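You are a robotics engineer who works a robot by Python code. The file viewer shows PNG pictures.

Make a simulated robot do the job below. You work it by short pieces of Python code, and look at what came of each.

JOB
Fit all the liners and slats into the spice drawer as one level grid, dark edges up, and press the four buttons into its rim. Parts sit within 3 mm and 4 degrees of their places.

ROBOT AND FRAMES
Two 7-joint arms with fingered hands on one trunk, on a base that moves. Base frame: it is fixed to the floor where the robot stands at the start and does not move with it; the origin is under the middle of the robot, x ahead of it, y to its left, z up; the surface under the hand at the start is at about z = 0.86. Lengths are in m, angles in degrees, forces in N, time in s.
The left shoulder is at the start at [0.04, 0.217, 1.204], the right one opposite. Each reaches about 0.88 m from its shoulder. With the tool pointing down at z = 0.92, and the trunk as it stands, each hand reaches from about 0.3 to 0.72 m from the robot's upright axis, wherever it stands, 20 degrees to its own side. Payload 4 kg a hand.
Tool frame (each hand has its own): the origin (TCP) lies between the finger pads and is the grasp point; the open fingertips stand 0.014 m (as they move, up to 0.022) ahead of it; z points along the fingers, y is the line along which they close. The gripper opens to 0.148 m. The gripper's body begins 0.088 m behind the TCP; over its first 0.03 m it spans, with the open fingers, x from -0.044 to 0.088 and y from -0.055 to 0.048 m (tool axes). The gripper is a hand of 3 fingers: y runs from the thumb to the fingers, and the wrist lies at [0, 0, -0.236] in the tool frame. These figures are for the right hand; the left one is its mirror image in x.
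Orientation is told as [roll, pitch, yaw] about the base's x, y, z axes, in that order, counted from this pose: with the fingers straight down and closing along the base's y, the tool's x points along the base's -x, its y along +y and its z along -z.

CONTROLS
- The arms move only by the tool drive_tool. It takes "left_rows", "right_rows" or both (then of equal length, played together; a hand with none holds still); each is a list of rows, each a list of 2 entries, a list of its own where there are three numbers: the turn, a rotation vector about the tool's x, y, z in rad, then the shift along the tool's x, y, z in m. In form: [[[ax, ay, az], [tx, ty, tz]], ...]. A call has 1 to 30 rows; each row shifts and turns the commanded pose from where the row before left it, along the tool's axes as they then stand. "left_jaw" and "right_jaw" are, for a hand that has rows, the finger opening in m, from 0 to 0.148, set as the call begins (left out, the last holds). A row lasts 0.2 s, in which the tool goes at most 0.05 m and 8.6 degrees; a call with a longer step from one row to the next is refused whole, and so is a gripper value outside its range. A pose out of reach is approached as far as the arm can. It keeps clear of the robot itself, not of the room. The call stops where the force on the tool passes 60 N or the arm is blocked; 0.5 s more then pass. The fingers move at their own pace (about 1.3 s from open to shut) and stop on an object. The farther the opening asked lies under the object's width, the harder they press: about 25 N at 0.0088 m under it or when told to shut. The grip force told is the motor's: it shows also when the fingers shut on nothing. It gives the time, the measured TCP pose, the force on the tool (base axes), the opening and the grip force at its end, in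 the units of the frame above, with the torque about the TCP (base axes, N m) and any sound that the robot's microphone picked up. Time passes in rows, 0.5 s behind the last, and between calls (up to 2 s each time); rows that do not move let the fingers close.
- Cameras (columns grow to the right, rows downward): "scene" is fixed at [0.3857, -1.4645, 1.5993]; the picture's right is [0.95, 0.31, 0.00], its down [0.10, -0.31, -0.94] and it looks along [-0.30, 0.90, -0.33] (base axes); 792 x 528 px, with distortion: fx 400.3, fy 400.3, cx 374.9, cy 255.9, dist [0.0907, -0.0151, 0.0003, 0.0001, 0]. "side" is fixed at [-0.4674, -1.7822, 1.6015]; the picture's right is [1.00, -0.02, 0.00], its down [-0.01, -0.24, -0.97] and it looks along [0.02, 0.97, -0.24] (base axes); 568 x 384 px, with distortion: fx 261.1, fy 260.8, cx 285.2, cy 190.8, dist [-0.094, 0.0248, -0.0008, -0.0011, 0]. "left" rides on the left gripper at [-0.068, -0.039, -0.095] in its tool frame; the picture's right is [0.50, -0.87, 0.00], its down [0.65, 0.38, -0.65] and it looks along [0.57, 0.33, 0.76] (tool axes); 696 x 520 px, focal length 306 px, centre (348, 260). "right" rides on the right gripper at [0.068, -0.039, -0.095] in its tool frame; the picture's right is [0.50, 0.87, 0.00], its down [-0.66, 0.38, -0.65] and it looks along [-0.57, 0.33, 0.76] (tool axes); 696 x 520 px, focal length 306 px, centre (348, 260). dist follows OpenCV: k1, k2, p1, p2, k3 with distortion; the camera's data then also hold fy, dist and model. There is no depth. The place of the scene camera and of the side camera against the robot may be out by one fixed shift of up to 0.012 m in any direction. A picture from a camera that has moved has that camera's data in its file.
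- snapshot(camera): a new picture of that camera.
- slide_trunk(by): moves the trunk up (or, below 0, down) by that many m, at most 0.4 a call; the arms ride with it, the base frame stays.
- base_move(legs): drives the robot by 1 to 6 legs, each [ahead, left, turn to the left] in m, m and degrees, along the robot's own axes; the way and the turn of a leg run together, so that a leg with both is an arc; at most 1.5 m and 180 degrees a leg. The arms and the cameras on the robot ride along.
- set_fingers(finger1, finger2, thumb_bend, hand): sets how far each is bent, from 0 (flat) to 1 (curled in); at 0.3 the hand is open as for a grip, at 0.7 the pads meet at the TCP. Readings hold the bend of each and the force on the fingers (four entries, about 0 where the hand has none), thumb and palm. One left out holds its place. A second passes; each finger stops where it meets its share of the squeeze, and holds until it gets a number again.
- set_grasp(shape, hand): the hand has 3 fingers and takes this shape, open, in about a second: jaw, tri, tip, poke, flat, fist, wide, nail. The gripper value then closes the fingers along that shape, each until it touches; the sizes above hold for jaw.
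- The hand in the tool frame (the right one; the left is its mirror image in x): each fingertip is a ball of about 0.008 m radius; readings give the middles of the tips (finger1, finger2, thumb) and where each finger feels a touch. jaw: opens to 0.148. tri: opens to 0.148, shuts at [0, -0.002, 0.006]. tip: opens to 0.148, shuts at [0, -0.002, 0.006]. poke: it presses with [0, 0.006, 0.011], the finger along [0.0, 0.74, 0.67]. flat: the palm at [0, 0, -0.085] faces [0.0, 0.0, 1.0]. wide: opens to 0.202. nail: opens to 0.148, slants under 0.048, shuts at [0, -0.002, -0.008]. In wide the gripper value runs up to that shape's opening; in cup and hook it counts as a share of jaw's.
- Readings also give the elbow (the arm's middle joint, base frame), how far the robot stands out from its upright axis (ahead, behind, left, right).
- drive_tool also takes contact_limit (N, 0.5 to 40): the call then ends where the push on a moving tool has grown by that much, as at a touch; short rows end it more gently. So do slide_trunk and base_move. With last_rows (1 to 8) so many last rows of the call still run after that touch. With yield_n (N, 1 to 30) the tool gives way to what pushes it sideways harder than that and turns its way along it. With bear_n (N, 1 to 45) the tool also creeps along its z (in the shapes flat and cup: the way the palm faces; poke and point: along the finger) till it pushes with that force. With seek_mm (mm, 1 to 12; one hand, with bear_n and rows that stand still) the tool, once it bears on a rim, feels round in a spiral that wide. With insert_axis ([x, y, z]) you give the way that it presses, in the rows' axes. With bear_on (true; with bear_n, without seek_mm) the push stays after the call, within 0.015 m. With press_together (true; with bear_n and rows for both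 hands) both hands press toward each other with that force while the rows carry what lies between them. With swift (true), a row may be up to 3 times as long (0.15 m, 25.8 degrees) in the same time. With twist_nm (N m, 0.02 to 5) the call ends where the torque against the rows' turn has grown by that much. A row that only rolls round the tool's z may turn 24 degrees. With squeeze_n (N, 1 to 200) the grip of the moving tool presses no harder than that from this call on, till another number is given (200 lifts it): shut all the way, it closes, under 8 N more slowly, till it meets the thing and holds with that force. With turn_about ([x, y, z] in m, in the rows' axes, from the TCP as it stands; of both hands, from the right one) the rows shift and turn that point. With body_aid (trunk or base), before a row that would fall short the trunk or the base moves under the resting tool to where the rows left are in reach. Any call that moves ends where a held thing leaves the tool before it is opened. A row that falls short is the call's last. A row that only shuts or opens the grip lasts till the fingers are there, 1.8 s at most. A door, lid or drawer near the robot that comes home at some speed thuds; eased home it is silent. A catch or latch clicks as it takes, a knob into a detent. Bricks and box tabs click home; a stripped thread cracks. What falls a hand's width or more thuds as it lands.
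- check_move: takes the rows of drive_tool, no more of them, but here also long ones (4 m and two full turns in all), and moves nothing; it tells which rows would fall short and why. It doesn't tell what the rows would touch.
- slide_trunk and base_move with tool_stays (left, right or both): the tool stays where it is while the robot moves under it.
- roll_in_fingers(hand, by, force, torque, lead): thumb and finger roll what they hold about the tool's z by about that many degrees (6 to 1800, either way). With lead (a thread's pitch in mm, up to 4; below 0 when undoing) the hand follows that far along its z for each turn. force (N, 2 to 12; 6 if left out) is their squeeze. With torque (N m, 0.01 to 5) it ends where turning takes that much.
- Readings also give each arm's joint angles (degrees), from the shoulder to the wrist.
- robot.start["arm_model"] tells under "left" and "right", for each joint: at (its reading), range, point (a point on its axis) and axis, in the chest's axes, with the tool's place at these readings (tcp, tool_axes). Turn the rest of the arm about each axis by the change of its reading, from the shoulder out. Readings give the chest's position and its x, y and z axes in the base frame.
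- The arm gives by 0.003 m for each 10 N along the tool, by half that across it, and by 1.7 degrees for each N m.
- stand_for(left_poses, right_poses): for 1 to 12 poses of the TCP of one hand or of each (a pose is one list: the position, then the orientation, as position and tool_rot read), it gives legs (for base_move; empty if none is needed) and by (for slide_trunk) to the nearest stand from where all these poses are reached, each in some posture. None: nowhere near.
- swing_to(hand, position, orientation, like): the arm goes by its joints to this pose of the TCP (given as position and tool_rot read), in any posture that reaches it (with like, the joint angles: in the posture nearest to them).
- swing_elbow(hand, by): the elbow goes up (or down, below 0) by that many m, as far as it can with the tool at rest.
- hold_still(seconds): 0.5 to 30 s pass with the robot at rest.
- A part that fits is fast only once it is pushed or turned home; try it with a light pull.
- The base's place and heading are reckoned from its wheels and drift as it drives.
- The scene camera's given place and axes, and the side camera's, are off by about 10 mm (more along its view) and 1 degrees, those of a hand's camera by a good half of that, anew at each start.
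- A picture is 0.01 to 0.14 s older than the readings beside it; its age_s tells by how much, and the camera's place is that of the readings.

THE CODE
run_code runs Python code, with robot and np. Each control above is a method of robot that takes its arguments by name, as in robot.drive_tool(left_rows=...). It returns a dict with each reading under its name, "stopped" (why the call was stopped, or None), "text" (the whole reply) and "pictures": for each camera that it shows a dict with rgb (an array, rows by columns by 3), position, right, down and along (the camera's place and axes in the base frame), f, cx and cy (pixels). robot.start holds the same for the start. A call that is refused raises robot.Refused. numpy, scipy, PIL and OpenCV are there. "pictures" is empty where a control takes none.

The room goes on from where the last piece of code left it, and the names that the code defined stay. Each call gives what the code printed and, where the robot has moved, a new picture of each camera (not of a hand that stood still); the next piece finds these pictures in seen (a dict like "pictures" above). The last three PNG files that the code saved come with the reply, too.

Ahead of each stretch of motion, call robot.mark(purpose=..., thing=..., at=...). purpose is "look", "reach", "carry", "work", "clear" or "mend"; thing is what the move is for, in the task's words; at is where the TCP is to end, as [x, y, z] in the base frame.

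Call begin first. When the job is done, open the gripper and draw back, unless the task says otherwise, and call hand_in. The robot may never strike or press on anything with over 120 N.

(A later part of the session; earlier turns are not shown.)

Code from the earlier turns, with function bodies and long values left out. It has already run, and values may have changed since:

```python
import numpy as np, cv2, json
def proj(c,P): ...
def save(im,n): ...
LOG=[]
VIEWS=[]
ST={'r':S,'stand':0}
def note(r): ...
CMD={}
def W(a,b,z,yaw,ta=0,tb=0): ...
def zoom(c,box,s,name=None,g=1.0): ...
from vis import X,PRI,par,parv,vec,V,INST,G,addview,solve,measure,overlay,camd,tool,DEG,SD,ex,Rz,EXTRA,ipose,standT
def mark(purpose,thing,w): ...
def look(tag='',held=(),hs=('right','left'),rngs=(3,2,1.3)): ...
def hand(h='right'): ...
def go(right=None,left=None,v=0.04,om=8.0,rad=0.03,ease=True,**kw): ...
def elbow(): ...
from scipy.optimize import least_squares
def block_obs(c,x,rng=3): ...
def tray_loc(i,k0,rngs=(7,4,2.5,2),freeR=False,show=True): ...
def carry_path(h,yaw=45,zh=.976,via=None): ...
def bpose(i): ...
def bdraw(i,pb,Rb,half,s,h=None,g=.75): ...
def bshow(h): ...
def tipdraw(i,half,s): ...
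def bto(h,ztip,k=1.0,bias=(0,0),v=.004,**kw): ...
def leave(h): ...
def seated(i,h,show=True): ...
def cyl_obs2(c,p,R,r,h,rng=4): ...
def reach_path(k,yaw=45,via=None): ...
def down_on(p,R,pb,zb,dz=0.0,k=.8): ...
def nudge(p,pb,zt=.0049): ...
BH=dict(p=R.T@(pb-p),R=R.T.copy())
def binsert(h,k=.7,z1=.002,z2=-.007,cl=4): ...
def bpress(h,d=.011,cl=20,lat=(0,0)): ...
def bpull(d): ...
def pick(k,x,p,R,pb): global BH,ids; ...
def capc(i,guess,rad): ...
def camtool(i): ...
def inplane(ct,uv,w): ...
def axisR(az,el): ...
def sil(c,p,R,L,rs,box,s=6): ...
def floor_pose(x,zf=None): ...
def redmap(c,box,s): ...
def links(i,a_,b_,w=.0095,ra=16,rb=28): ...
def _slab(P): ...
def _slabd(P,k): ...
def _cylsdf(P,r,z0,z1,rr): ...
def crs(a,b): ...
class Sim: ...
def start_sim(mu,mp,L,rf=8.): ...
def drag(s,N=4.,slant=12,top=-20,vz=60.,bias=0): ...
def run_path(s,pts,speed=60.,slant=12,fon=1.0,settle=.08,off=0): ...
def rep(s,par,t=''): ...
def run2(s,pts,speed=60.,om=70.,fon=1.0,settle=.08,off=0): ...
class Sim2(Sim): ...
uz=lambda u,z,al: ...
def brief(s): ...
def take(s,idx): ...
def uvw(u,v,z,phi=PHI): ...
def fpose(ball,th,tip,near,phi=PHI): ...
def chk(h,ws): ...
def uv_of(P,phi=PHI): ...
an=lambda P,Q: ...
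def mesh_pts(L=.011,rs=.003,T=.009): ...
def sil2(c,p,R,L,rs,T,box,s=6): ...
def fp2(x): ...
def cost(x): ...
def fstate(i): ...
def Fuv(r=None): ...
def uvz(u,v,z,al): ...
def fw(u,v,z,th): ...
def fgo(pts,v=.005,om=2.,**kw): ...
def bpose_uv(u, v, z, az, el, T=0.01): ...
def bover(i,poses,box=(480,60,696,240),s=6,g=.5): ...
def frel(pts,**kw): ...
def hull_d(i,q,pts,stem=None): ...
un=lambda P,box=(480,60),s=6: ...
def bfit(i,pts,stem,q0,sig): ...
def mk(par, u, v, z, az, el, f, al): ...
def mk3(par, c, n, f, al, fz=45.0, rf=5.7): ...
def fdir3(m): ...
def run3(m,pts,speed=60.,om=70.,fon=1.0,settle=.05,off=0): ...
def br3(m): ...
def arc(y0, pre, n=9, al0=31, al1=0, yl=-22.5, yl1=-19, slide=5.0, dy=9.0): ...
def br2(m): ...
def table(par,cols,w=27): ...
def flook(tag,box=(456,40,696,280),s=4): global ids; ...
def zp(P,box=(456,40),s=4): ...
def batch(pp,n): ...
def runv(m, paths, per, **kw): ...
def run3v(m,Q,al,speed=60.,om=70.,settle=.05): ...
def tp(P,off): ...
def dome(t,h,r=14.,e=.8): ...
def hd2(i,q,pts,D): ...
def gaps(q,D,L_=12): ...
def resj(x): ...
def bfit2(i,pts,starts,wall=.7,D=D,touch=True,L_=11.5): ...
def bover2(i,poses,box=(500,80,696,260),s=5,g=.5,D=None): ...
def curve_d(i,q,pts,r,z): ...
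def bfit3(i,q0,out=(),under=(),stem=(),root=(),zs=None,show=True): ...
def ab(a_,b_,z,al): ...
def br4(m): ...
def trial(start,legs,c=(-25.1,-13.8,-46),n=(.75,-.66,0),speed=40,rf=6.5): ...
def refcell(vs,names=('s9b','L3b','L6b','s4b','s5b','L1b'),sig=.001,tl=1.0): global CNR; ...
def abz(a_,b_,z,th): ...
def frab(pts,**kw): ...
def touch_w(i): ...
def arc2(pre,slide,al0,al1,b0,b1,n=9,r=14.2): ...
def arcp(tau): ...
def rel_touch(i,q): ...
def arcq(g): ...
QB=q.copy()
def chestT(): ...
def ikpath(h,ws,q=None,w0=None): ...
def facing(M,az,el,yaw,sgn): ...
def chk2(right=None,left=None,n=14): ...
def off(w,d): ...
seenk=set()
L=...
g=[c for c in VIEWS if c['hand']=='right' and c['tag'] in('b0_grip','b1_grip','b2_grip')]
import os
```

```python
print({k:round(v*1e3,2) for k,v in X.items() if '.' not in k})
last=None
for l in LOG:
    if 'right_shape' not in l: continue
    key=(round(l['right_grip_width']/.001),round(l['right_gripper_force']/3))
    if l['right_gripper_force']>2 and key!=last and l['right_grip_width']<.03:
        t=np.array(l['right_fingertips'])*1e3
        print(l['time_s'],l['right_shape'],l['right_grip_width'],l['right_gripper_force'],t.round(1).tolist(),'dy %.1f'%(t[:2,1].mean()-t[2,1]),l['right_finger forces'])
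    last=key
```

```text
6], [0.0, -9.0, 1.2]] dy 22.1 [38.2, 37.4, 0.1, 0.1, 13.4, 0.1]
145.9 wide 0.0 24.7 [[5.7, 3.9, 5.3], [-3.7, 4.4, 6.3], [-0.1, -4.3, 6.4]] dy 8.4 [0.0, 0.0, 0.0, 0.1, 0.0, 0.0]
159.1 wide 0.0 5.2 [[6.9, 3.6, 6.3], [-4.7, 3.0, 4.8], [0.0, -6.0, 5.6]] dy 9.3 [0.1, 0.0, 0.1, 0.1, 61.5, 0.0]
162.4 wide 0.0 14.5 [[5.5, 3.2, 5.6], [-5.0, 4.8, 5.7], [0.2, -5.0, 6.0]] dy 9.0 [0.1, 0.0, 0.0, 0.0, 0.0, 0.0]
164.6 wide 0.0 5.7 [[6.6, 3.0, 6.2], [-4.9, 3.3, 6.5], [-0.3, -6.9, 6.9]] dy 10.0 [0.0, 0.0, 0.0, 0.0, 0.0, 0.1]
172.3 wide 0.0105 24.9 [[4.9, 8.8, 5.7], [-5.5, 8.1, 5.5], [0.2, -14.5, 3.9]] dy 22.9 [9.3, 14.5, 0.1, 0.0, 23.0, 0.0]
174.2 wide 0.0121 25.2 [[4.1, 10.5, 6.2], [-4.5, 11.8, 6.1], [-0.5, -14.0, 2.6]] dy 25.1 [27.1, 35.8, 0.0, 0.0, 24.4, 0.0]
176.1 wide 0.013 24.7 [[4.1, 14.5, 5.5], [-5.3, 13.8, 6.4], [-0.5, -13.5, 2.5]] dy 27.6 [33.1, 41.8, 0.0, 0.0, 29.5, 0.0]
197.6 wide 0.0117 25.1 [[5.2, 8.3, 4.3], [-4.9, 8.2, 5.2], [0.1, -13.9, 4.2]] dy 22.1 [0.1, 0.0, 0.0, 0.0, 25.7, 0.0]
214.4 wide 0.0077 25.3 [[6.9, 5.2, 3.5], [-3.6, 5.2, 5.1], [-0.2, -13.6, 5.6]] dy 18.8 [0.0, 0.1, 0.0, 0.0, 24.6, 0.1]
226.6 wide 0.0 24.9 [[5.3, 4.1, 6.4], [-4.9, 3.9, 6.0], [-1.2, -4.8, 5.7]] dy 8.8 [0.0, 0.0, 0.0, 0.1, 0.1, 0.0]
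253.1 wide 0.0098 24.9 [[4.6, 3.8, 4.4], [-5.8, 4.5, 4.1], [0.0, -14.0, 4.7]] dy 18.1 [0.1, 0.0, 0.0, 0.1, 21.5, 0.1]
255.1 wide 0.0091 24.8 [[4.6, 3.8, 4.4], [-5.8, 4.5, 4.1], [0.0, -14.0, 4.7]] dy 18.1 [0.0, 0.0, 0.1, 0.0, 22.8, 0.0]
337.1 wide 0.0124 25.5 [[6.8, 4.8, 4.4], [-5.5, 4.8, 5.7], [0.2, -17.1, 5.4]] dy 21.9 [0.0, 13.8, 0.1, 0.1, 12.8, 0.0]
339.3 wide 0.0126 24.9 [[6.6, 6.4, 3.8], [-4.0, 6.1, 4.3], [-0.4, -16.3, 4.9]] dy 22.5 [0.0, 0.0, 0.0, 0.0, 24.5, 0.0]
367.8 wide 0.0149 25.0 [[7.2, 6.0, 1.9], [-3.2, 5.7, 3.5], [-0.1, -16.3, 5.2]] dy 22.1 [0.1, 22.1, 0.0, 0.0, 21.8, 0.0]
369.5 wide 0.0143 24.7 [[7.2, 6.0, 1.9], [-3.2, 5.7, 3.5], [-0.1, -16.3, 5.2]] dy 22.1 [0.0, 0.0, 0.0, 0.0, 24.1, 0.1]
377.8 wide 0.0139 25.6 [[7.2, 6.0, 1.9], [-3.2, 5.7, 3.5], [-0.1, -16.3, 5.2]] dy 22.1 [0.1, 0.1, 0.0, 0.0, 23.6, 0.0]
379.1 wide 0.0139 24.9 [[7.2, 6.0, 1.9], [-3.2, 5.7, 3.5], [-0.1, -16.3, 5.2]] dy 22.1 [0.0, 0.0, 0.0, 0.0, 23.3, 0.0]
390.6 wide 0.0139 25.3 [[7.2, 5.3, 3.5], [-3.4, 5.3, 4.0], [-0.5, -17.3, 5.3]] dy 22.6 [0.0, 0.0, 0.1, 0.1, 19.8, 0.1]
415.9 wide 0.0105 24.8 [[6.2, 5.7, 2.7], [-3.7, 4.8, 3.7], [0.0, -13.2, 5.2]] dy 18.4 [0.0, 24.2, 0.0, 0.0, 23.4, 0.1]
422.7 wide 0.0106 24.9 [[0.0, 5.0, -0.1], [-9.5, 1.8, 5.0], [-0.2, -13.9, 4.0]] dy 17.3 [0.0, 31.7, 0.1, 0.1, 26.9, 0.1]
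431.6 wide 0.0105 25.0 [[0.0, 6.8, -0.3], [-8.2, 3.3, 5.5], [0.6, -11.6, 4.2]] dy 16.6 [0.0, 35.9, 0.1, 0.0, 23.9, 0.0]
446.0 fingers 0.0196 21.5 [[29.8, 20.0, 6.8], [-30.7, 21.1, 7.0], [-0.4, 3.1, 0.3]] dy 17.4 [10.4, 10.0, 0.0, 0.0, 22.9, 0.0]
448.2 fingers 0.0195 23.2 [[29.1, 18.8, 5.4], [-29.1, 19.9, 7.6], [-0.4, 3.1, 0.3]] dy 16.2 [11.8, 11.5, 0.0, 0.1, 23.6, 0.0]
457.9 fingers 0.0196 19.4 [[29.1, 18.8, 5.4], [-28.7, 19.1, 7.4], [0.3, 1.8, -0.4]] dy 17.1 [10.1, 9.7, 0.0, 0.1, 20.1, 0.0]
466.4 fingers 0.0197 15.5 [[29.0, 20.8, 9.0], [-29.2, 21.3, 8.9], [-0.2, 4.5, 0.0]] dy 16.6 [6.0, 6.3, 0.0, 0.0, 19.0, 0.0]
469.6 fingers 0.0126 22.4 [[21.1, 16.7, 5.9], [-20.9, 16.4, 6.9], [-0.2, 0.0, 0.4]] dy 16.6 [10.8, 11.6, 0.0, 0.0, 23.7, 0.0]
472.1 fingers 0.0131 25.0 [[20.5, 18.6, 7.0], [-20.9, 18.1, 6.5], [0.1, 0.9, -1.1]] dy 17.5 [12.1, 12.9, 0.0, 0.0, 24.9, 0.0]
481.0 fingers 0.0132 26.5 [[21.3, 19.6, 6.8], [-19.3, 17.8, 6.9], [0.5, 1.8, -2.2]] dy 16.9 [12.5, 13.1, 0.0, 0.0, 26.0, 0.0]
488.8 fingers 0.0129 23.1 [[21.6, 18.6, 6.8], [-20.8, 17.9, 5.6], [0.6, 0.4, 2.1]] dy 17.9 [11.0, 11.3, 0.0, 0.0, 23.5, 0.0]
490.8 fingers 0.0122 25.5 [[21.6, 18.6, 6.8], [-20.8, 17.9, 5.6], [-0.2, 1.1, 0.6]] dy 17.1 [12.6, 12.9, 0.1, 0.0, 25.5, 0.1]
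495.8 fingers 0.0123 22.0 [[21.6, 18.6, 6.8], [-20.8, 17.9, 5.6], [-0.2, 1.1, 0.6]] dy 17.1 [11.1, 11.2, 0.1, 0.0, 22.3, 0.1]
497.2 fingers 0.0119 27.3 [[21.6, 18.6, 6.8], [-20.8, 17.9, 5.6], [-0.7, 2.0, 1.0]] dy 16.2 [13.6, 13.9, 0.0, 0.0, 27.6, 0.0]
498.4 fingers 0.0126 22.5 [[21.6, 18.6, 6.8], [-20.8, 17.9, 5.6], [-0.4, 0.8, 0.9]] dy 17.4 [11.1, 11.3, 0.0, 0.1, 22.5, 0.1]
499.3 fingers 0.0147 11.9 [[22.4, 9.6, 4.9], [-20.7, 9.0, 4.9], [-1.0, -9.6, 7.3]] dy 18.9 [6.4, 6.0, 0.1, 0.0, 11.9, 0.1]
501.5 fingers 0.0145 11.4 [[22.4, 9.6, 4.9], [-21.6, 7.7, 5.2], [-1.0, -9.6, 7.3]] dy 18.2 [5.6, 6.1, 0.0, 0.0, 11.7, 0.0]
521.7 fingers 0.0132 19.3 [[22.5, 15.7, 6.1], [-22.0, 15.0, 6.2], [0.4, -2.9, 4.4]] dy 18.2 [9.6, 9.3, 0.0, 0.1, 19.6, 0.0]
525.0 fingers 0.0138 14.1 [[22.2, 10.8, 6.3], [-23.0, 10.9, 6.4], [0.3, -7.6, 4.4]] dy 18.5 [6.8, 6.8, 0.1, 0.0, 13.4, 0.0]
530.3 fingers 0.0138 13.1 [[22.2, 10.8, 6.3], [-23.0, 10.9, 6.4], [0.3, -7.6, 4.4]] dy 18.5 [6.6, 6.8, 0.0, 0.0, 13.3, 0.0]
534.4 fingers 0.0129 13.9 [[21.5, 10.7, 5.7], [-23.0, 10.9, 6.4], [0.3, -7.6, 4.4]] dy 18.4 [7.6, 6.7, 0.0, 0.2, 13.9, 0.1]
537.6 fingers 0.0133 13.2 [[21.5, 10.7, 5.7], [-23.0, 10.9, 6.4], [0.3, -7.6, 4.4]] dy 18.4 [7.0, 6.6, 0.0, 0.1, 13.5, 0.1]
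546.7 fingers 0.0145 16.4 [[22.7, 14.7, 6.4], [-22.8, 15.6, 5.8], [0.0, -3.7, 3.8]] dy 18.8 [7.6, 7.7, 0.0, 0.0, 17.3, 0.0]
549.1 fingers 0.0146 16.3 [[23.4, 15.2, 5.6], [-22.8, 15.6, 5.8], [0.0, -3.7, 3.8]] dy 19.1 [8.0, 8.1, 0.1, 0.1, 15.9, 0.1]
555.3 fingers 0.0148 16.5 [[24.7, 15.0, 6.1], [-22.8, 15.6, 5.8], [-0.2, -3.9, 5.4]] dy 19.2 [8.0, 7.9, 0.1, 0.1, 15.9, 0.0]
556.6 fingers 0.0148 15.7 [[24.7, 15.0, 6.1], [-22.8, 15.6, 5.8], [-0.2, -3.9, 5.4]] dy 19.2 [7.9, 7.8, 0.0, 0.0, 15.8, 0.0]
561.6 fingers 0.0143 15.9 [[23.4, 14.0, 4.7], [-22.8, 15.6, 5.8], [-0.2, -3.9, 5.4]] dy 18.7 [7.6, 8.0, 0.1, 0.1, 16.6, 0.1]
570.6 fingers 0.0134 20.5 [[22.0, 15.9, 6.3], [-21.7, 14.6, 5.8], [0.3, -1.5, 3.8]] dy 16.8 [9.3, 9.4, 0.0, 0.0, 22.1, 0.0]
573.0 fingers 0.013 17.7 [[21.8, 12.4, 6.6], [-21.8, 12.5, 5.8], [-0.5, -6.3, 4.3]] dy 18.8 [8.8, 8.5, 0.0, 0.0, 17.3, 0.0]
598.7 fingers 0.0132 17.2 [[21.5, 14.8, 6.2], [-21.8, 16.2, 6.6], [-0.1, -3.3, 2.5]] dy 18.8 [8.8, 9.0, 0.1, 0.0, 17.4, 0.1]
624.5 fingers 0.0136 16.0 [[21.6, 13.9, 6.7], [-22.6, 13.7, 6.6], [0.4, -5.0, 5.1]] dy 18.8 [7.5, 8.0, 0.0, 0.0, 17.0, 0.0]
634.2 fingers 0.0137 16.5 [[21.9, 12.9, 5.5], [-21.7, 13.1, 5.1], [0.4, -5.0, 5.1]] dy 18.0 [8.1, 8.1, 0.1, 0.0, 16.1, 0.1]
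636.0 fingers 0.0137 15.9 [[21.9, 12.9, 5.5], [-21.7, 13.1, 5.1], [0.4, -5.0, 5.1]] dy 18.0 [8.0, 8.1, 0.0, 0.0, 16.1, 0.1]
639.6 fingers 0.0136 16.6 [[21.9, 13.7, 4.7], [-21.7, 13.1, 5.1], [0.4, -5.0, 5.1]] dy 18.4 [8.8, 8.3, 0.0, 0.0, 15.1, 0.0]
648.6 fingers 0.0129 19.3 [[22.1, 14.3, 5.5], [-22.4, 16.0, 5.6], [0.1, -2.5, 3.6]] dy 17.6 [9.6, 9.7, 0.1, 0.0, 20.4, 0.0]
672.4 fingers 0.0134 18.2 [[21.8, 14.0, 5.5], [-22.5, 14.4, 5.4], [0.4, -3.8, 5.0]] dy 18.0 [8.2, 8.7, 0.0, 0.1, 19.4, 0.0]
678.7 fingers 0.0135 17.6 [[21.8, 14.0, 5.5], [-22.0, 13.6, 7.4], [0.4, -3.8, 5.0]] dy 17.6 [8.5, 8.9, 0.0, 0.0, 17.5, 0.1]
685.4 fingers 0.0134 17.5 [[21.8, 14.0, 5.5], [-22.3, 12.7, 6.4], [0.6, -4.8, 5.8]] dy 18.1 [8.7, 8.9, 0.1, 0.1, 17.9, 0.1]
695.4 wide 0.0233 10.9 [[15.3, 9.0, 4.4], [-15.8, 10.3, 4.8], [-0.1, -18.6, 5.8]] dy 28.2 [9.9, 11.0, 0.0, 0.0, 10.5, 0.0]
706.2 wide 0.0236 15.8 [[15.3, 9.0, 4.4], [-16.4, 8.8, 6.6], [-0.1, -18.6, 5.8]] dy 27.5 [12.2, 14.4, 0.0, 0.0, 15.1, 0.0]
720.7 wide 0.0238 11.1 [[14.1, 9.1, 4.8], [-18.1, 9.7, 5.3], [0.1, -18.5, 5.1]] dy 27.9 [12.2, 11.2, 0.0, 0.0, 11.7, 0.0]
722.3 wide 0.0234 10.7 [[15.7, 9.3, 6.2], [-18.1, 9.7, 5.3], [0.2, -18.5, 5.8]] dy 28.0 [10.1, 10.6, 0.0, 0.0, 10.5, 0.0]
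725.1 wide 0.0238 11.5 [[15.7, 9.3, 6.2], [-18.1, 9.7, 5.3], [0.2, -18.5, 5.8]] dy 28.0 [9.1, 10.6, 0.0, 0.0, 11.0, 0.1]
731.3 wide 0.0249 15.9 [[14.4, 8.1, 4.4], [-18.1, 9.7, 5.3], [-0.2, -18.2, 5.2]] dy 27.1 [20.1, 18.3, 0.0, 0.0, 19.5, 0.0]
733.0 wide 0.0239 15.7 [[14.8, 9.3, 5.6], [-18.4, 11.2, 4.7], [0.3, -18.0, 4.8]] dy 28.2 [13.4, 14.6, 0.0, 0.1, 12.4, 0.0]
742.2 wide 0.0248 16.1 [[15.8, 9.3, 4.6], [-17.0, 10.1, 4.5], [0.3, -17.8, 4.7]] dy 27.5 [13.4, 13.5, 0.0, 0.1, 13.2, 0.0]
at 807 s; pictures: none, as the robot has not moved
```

```python
print({k:round(v*1e3,2) for k,v in X.items() if '.' not in k})
mark('mend','button',[QB[0],QB[1],.95] if len(np.shape(QB))==1 and abs(QB[2]-.9455)<.01 else [.0798,-.0698,.95])
QB=np.array([.0798,-.0698,.9455])
c0=CMD['right']
r=go(right=[W(.148,-.118,1.003,-12,-4,-4),W(QB[0],QB[1],1.003,30)],v=.03,om=7,rad=.015,contact_limit=None) if False else go(right=[W(.148,-.118,1.003,-12,-4,-4),W(QB[0],QB[1],1.003,30)],v=.03,om=7,rad=.015)
r=note(robot.set_grasp(shape='nail',hand='right')); hand()
r=go(right=[W(QB[0],QB[1],.985,30)],v=.003,om=2,right_jaw=.018,squeeze_n=5,still=2); hand()
ids=look('stem_hover')
save(overlay(ids[0],s=2),'a.png'); save(zoom(camd(ids[0]),(248,60,448,300),5,g=.7),'b.png')
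```

```text
{'Wa': np.float64(139.88), 'Wb': np.float64(239.75), 'tw': np.float64(11.95), 'zf': np.float64(875.49), 'zr': np.float64(935.87), 'hb0': np.float64(-147.4), 'hb1': np.float64(139.83), 'hr': np.float64(4.03), 'kn': np.float64(78.94), 'kf': np.float64(-38.18), 'kr': np.float64(44.44), 'kl': np.float64(-8.92), 'kw': np.float64(11.98), 'kd': np.float64(11.3), 'kh': np.float64(8.23), 'fz': np.float64(955.91), 'fa': np.float64(163.91), 'ft': np.float64(17.69), 'fb': np.float64(12.3), 'twb': np.float64(12.13), 'H': np.float64(60.05), 'ts': np.float64(7.97), 'tl': np.float64(12.15), 'tbd': np.float64(3.65), 'Ll': np.float64(463.74), 'Lli': np.float64(478.78), 'Ls': 263.5, 'Lsi': 263.5, 'nw': np.float64(8.93), 'nwb': np.float64(8.75), 'nws': np.float64(11.09), 'ndt': np.float64(29.74), 'ndb': np.float64(30.96), 'gd': np.float64(5.14), 'gw': np.float64(9.07), 'rb': np.float64(12.92), 'gb0': np.float64(-175.79), 'gb1': np.float64(-119.87), 'gb2': np.float64(-67.94), 'gb3': np.float64(-7.99), 'gb4': np.float64(46.02), 'gb5': np.float64(111.94), 'gb6': np.float64(167.81), 'ga0': -72.0, 'ga1': -16.0, 'ga2': 34.0, 'ga3': 82.0, 'tlb': np.float64(11.5), 'tsb': np.float64(7.46), 'zrack': 929.0, 'ch': np.float64(0.3), 'gws': np.float64(9.15)}
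t=809.6 right cmd [ 0.0798 -0.0698  1.003 ] [30.  0.  0.] err [ 1.   0.5  0.3 -0.   0.2  0.1] F [-0.4  0.7  0.1] T [ 0.01 -0.01 -0.04] w 0.176 g 0.0 q [  96   56  -93  113 -122  110  110]
   ['stops so far: 1, the hardest at 65 N']
  tips [[72.1, 41.0, 6.6], [-72.3, 41.9, 6.2], [0.1, -81.5, 5.8]] ff [0.1, 0.0, 0.0, 0.1, 0.0, 0.0] w 0.1482 g 0.0 []
t=813.0 right cmd [ 0.0798 -0.0698  0.985 ] [30.  0.  0.] err [ 1.7  0.2 -0.7 -0.   0.2  0.1] F [-0.2 -0.3 -0.3] T [-0.   -0.02  0.02] w 0.0218 g 2.3 q [  94   56  -93  113 -122  108  111]
   ['stops so far: 1, the hardest at 65 N']
  tips [[14.9, 7.6, -8.3], [-15.2, 8.6, -8.2], [0.4, -20.4, -7.7]] ff [0.0, 0.0, 0.1, 0.1, 0.0, 0.0] w 0.0218 g 2.3 []
view 562 right n 1159 med 0.46 >1px 0.15 dt [-0.2  0.5 -0.2] dr [0.13 0.06 0.05] 
view 563 left n 1221 med 0.16 >1px 0.02 dt [0.8 0.1 0.5] dr [ 0.06 -0.06 -0.01] 
  right at [ 0.0804 -0.0695  0.9855] [29.97  0.35  0.18] moved est by [0.6 0.3 0.5] [-0.03  0.35  0.18]
  left at [-0.1694  0.3606  1.1301] [145.98  -0.2   -0.19] moved est by [-0.1  0.1 -0.1] [ 0.   -0.02 -0.  ]
at 813 s; pictures: scene, right, side, a.png, b.png
```

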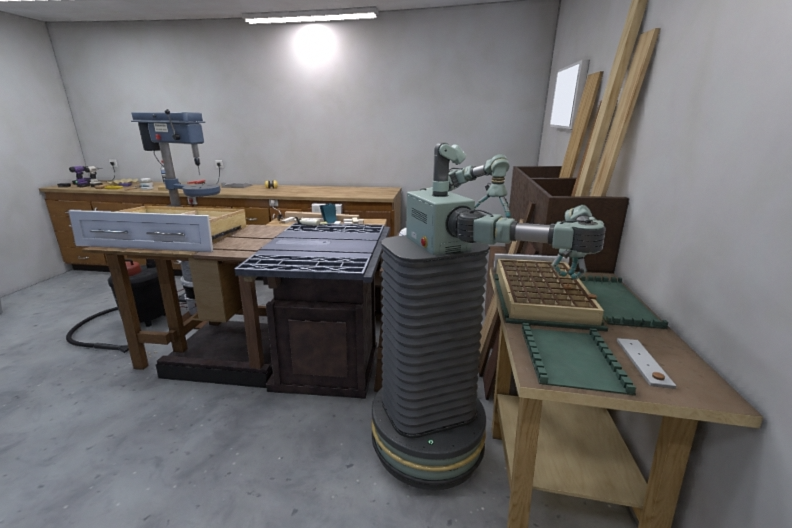

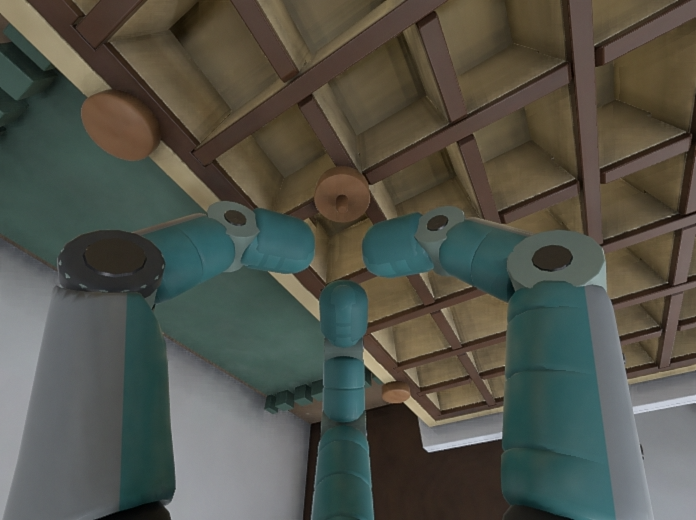

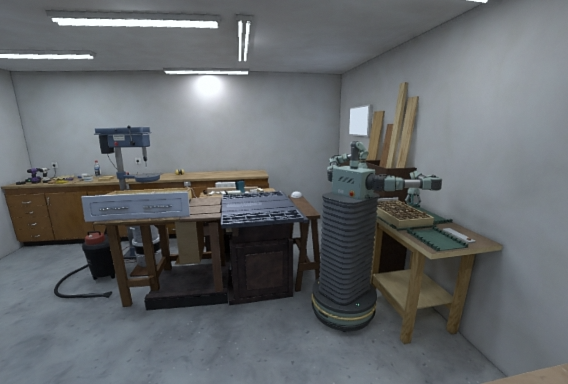

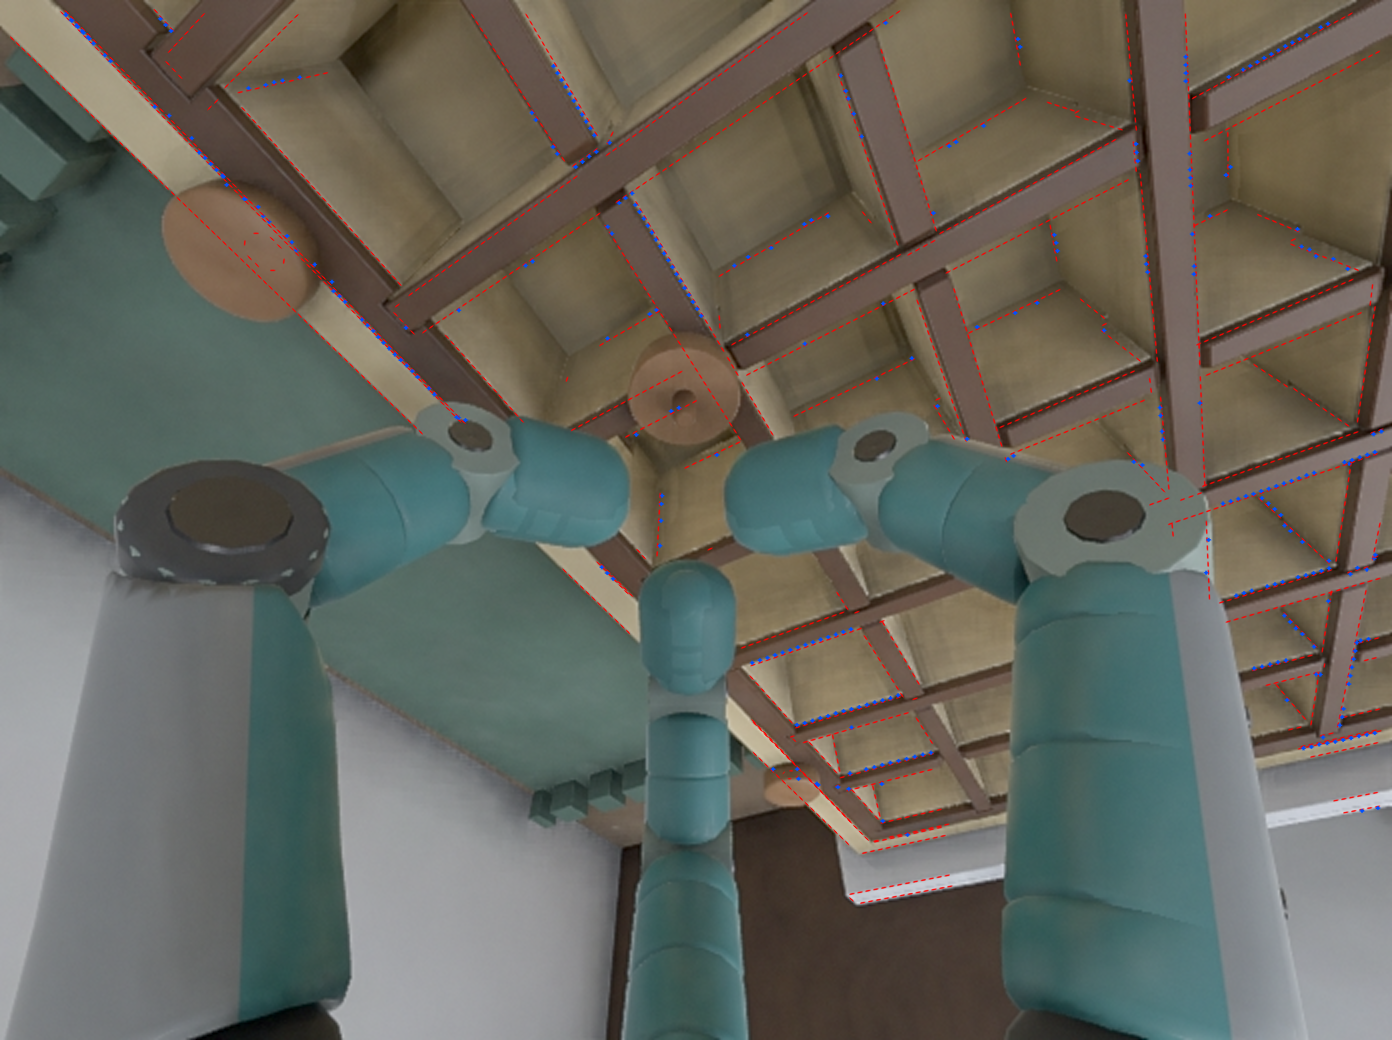

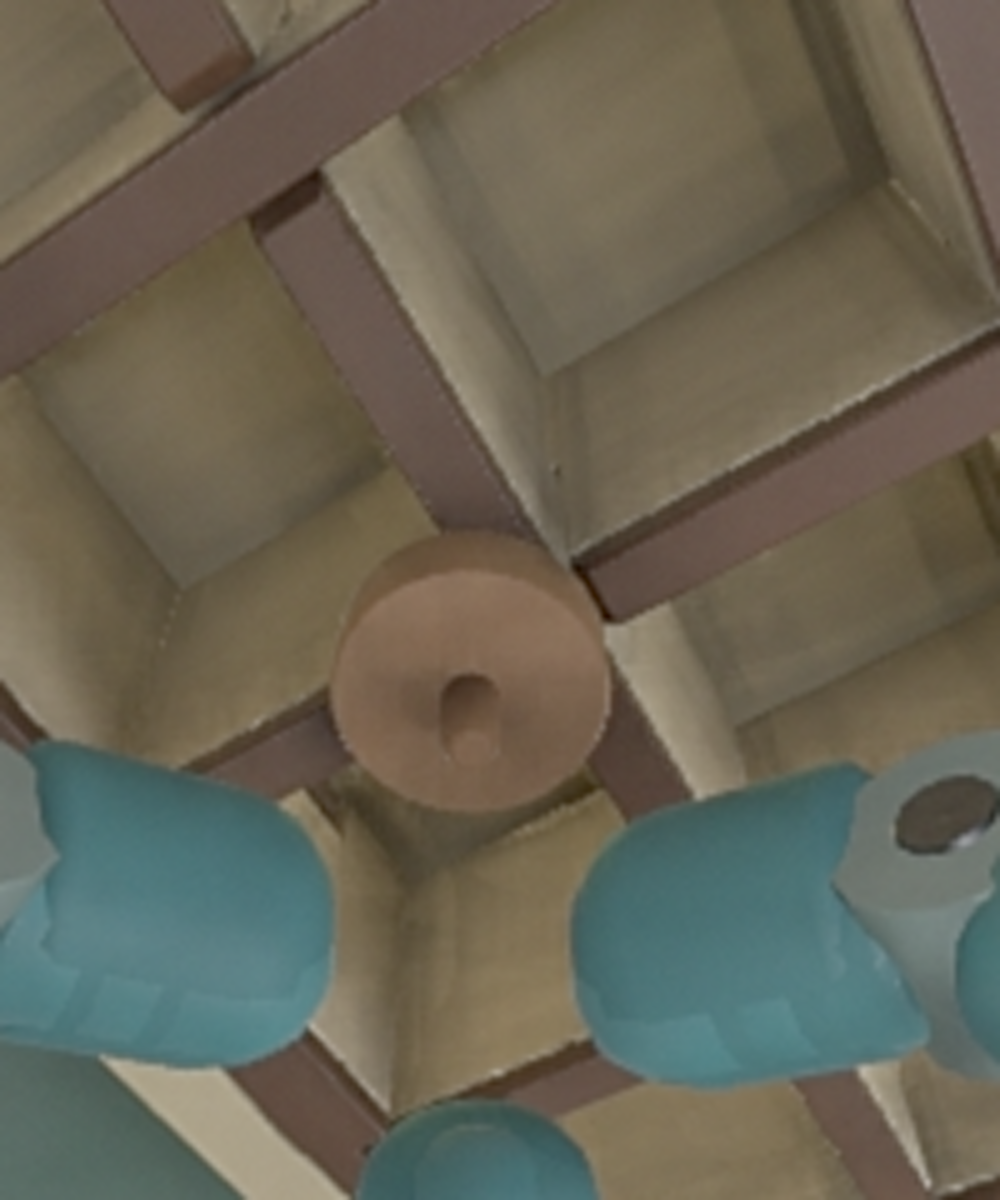

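```python
r=note(robot.hold_still(seconds=.5)) if False else ST['r']
c=camd(ids[0]); bx=(248,60); 
U=np.array(zp([(333,690),(345,735),(380,780),(420,803),(470,812),(520,803),(565,780),(598,738),(611,690),(597,640),(560,597),(520,577),(470,568),(420,578),(380,600),(347,640)],bx,5))
Lw=np.array(zp([(352,607),(385,563),(425,540),(470,531),(520,540),(560,562),(592,603)],bx,5))
th=np.arange(720)*np.pi/360; ring=np.c_[np.cos(th),np.sin(th),0*th]
def dcurve(c,P,pts):
    uv=proj(c,P); d=np.linalg.norm(uv[None]-pts[:,None],axis=2); j=d.argmin(1); t=uv[(j+1)%len(uv)]-uv[j-1]; t/=np.linalg.norm(t,axis=1)[:,None]
    return np.cross(t,pts-uv[j])
for zfix in (None,.9445,.9455):
    def f(x):
        p=x[:3].copy()
        if zfix: p[2]=zfix
        return np.r_[dcurve(c,p+x[3]*ring,U),dcurve(c,p+x[3]*ring-[0,0,x[4]],Lw),(x[3]-.014)*(1e4 if zfix is None else 1),(x[2]-.9455)*1]
    s=least_squares(f,np.r_[QB,.014,.009],x_scale=1e-3,diff_step=None); print(zfix,(s.x*1e3).round(2),np.abs(s.fun).max().round(2))
    p=s.x[:3].copy(); p[2]=zfix or p[2]
    for L in (.008,.010,.012): print('  stem tip',L,((proj(c,p+[0,0,L])-bx+.5)*5-.5).round(0))
im=zoom(c,(310,160,375,230),14,g=.7); save(im,'a.png')
```

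```text
None [ 80.85 -70.17 942.76  14.     8.25] 0.41
  stem tip 0.008 [472. 739.]
  stem tip 0.01 [472. 750.]
  stem tip 0.012 [471. 761.]
0.9445 [ 80.33 -71.01 945.5   13.82   8.14] 0.41
  stem tip 0.008 [472. 739.]
  stem tip 0.01 [472. 750.]
  stem tip 0.012 [471. 761.]
0.9455 [ 80.02 -71.5  945.5   13.72   8.08] 0.41
  stem tip 0.008 [472. 740.]
  stem tip 0.01 [472. 751.]
  stem tip 0.012 [471. 762.]
at 813 s; pictures: a.png
```

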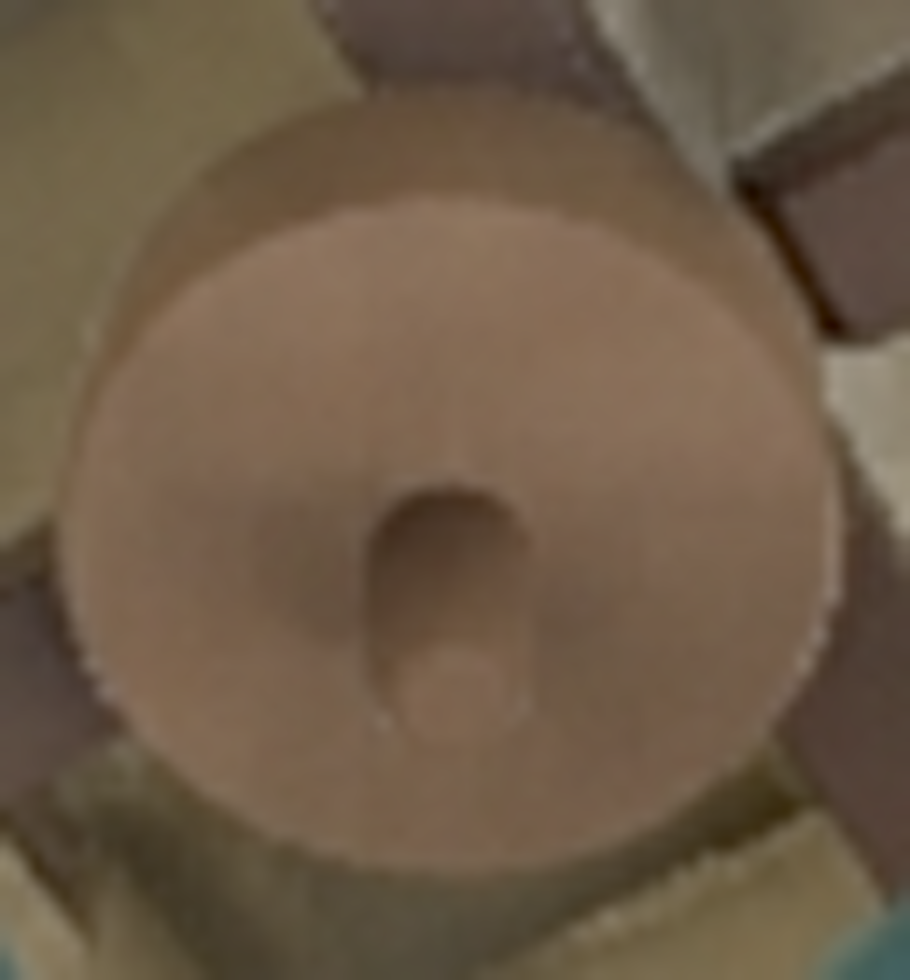

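```python
QB=np.array([.0805,-.0707,.9440])
r=go(right=[W(QB[0]-.0003,QB[1],.962,30)],v=.005,om=1,right_jaw=.012,squeeze_n=5,contact_limit=2,still=3); hand()
ids=look('stem_near')
def stemfit(i,U,r=.0139,p0=None):
    c=camd(i); s=least_squares(lambda x: dcurve(c,x+r*ring,U),QB if p0 is None else p0,x_scale=1e-3); return s.x
def stemdraw(i,p,Rb=np.eye(3),half=50,s=10,g=.7,T=.008):
    c=camd(i); u=proj(c,p); box=np.array([u[0]-half,u[1]-half,u[0]+half,u[1]+half]).astype(int); im=zoom(c,box,s,g=g).copy()
    f=lambda P: np.round(((proj(c,P)-box[:2]+.5)*s-.5)*16).astype(np.int32)
    for P,col in ((ring[::10]*.0139,(255,0,0)),(ring[::10]*.0139-[0,0,T],(255,255,0)),(ring[::30]*.002+[0,0,.01],(0,255,0)),(ring[::30]*.003,(0,0,255))):
        for x in f(p+P@Rb.T): cv2.circle(im,tuple(int(k) for k in x),18,col,-1,cv2.LINE_AA,4)
    pt,Rt_=tool(i)
    for x in f(pt+VIEWS[i]['tips']@Rt_.T): cv2.circle(im,tuple(int(k) for k in x),60,(255,0,255),-1,cv2.LINE_AA,4)
    return im,box
im,box=stemdraw(ids[0],QB); print(box); save(im,'a.png')
p,R=tool(ids[0]); print('button in tool',(R.T@(QB-p)*1e3).round(1))
```

```text
t=815.1 right cmd [ 0.0802 -0.0707  0.962 ] [30.  0.  0.] err [ 0.5 -0.3 -1.2  0.3 -0.2 -0.2] F [ 0.3 -0.5 -0.4] T [ 0.01  0.04 -0.01] w 0.0117 g 0.1 q [  91   56  -94  113 -124  106  112]
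   ['stops so far: 1, the hardest at 65 N']
  tips [[12.3, 7.4, -7.4], [-11.8, 7.7, -7.6], [-0.4, -14.1, -7.4]] ff [0.1, 0.0, 0.1, 0.0, 0.1, 0.0] w 0.0117 g 0.1 []
view 564 right n 996 med 0.44 >1px 0.13 dt [-1.   1.  -0.1] dr [ 0.06 -0.02  0.01] 
view 565 left n 1209 med 0.16 >1px 0.02 dt [0.9 0.2 0.5] dr [ 0.06 -0.06 -0.01] 
  right at [ 0.0804 -0.0698  0.9611] [30.27 -0.01 -0.22] moved est by [ 0.2  0.9 -0.9] [ 0.27 -0.01 -0.22]
  left at [-0.1694  0.3606  1.1301] [145.98  -0.2   -0.19] moved est by [ 0.   0.1 -0. ] [0. 0. 0.]
[292 177 392 277]
button in tool [ 0.4 -0.8 17.1]
at 815 s; pictures: scene, right, side, a.png
```

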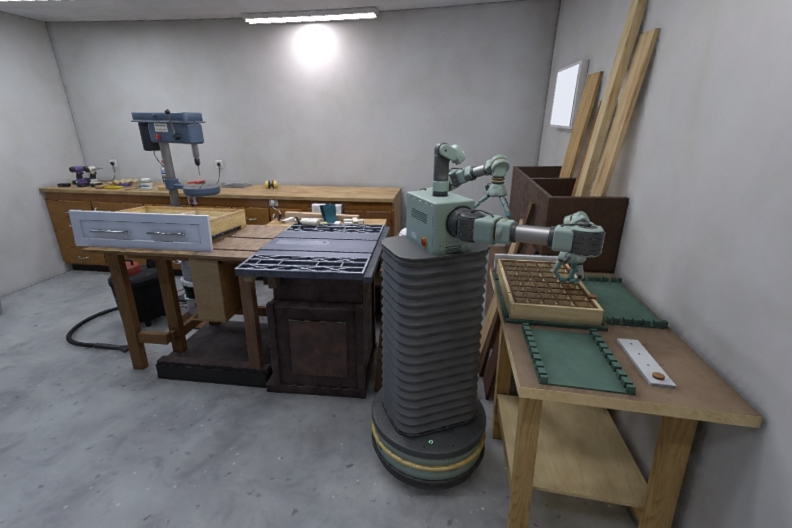

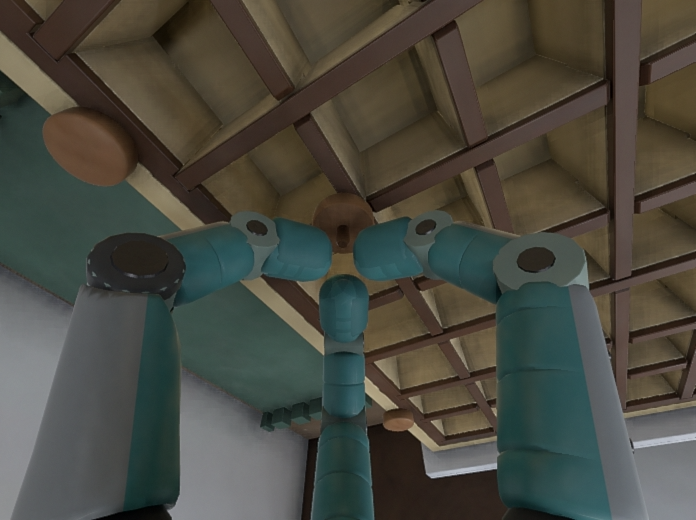

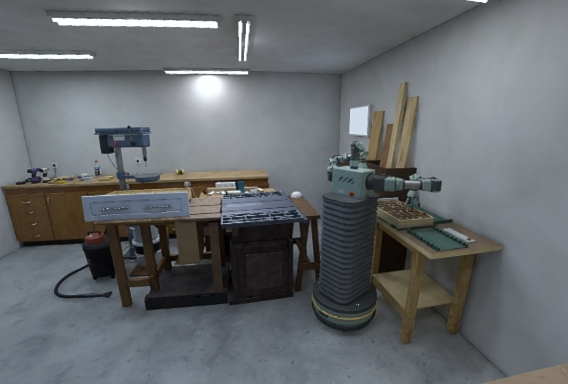

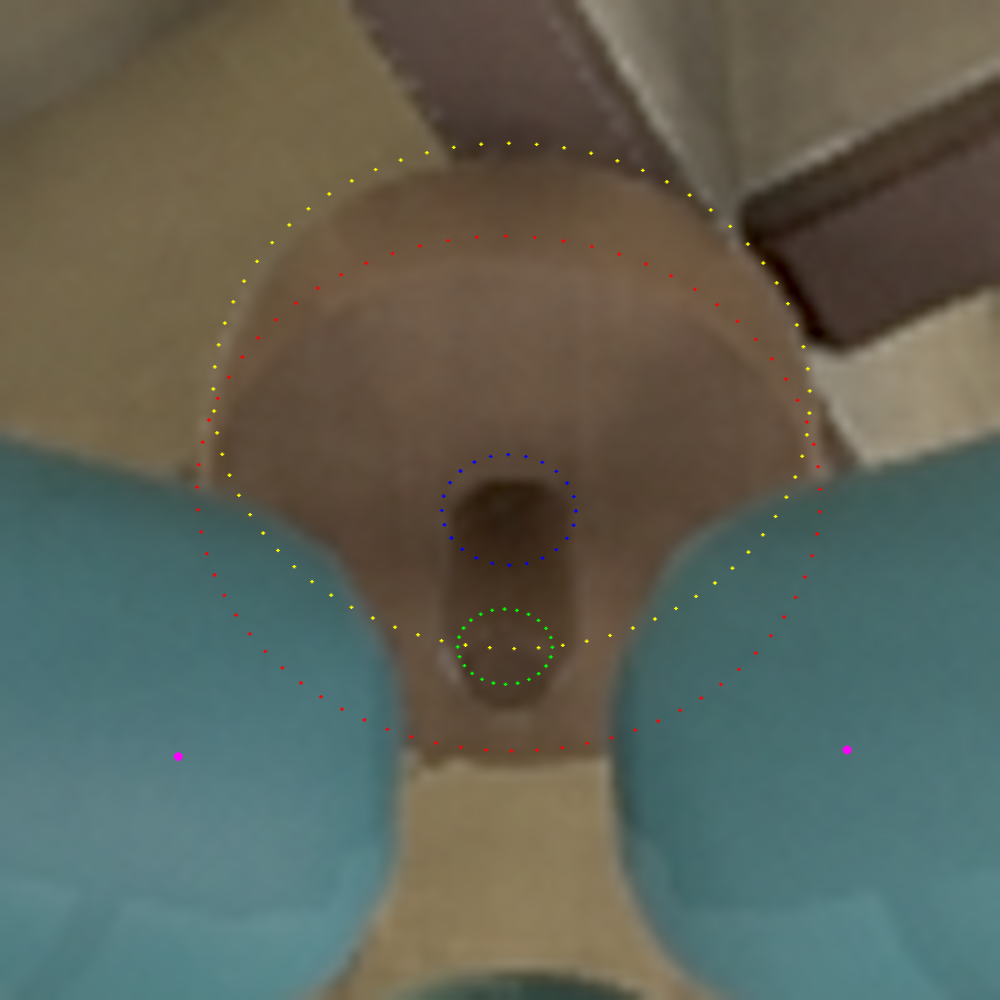

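```python
w=CMD['right'].copy(); w[2]=.9425
r=go(right=[w],v=.0018,om=1,contact_limit=1.5); hand()
ids=look('stem_down')
im,box=stemdraw(ids[0],QB); print(box); save(im,'a.png')
p,R=tool(ids[0]); print('button in tool',(R.T@(QB-p)*1e3).round(1))
```

```text
t=817.9 right cmd [ 0.0804 -0.0698  0.9425] [30.27 -0.01 -0.22] err [-0.8 -2.2  2.  -0.  -0.2 -0. ] F [-0.7 -0.3 -0.4] T [ 0.02  0.02 -0.01] w 0.0117 g 0.1 q [  89   56  -94  113 -126  104  114]
   ['stops so far: 1, the hardest at 65 N']
  tips [[12.3, 7.4, -7.4], [-11.8, 7.7, -7.6], [-0.4, -14.1, -7.4]] ff [0.0, 0.0, 0.0, 0.1, 0.0, 0.1] w 0.0117 g 0.1 []
view 566 right n 1297 med 0.48 >1px 0.12 dt [-0.2  0.7  0.1] dr [ 0.03 -0.   -0.04] 
view 567 left n 1204 med 0.17 >1px 0.03 dt [0.9 0.2 0.5] dr [ 0.06 -0.07 -0.01] 
  right at [ 0.0795 -0.0708  0.9445] [30.17 -0.07 -0.14] moved est by [-0.8 -1.   2. ] [-0.09 -0.06  0.09]
  left at [-0.1695  0.3606  1.1301] [145.98  -0.2   -0.2 ] moved est by [-0.1 -0.1  0. ] [ 0.   -0.   -0.01]
[291 203 391 303]
button in tool [-0.9 -0.4  0.5]
at 818 s; pictures: scene, right, side, a.png
```

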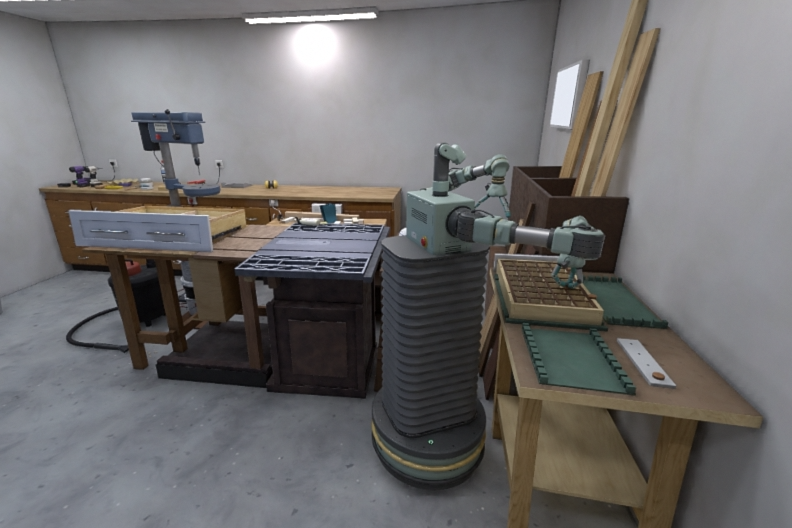

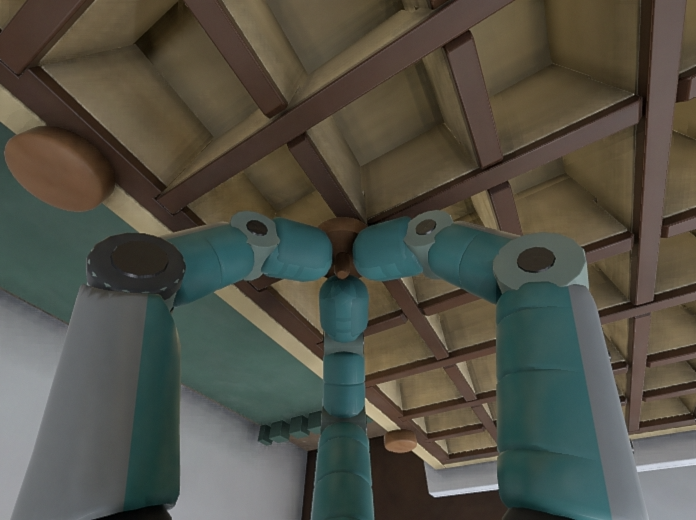

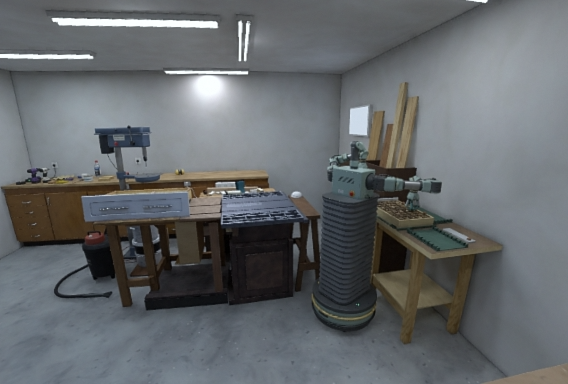

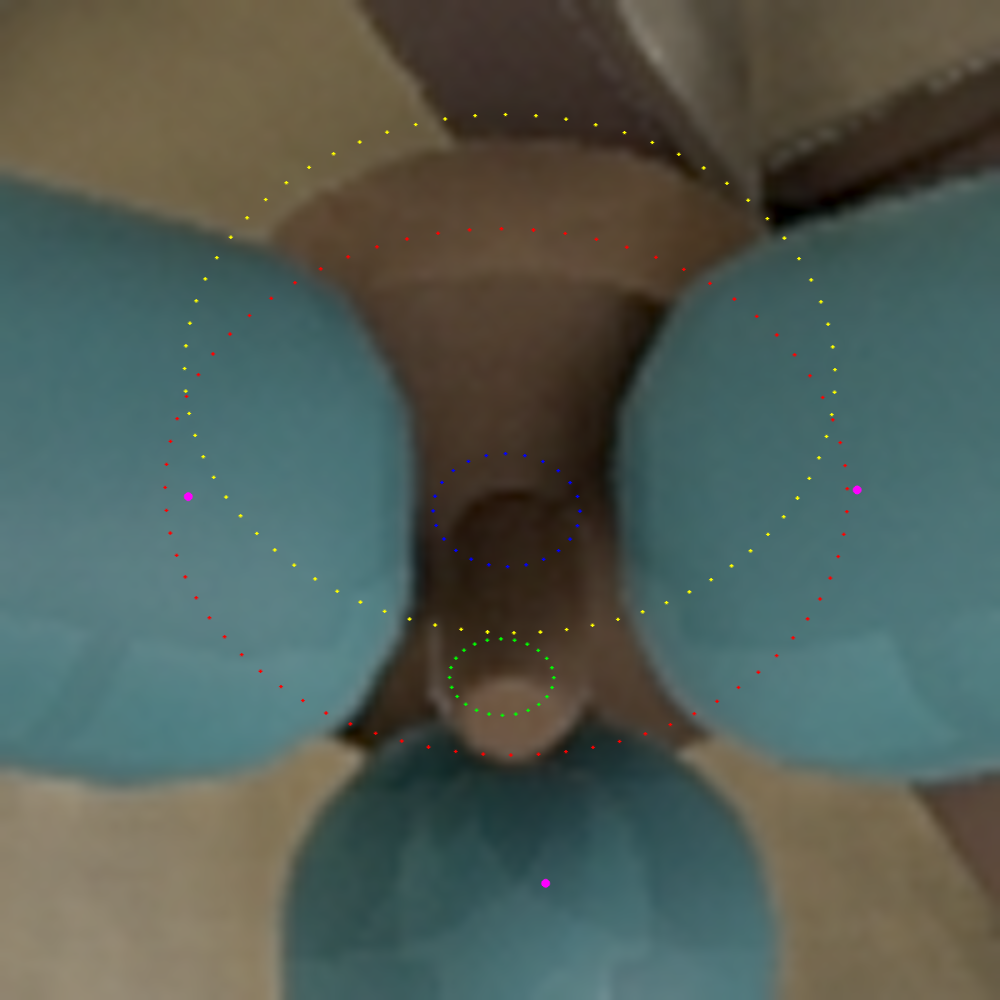

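```python
w=CMD['right'].copy(); w[2]-=.005
r=go(right=[w],v=.0008,om=1,contact_limit=1.5,ease=False); hand()
ids=look('stem_down2')
im,box=stemdraw(ids[0],QB); print(box); save(im,'a.png')
p,R=tool(ids[0]); print('button in tool',(R.T@(QB-p)*1e3).round(1))
```

```text
t=819.3 right cmd [ 0.0795 -0.0708  0.9395] [30.17 -0.07 -0.14] err [ 1.2 -1.2  2.4  0.1 -0.1 -0.1] F [ 0.9  0.2 -0.4] T [ 0.    0.02 -0.01] w 0.0126 g 0.0 q [  88   56  -94  113 -126  104  114]
  STOP: stopped in row 4 (right hand): the force on the tool changed by as much as was asked; the commanded pose now lies on the row's line, as far along as the tool got
   ['stops so far: 1, the hardest at 65 N', "stopped in row 4 (right hand): the force on the tool changed by as much as was asked; the commanded pose now lies on the row's line, as far along as the tool got"]
  tips [[12.3, 7.4, -7.4], [-11.8, 7.7, -7.6], [-0.4, -14.1, -7.4]] ff [0.2, 0.4, 0.1, 0.1, 0.0, 0.0] w 0.0126 g 0.0 [('right_touch', [None, [-0.0115, 0.0073, 0.0], None])]
view 568 right n 913 med 0.43 >1px 0.18 dt [-0.6  0.5 -0.4] dr [0.18 0.11 0.11] 
view 569 left n 1195 med 0.17 >1px 0.02 dt [0.9 0.2 0.5] dr [ 0.06 -0.07 -0.01] 
  right at [ 0.0802 -0.071   0.9429] [30.34 -0.03 -0.09] moved est by [-0.6  1.   1. ] [0.08 0.19 0.13]
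  left at [-0.1694  0.3607  1.13  ] [145.99  -0.21  -0.19] moved est by [ 0.1  0.1 -0.1] [ 0.01 -0.01  0.01]
[292 205 392 305]
button in tool [-0.4  0.1 -1.1]
at 819 s; pictures: scene, side, a.png
```

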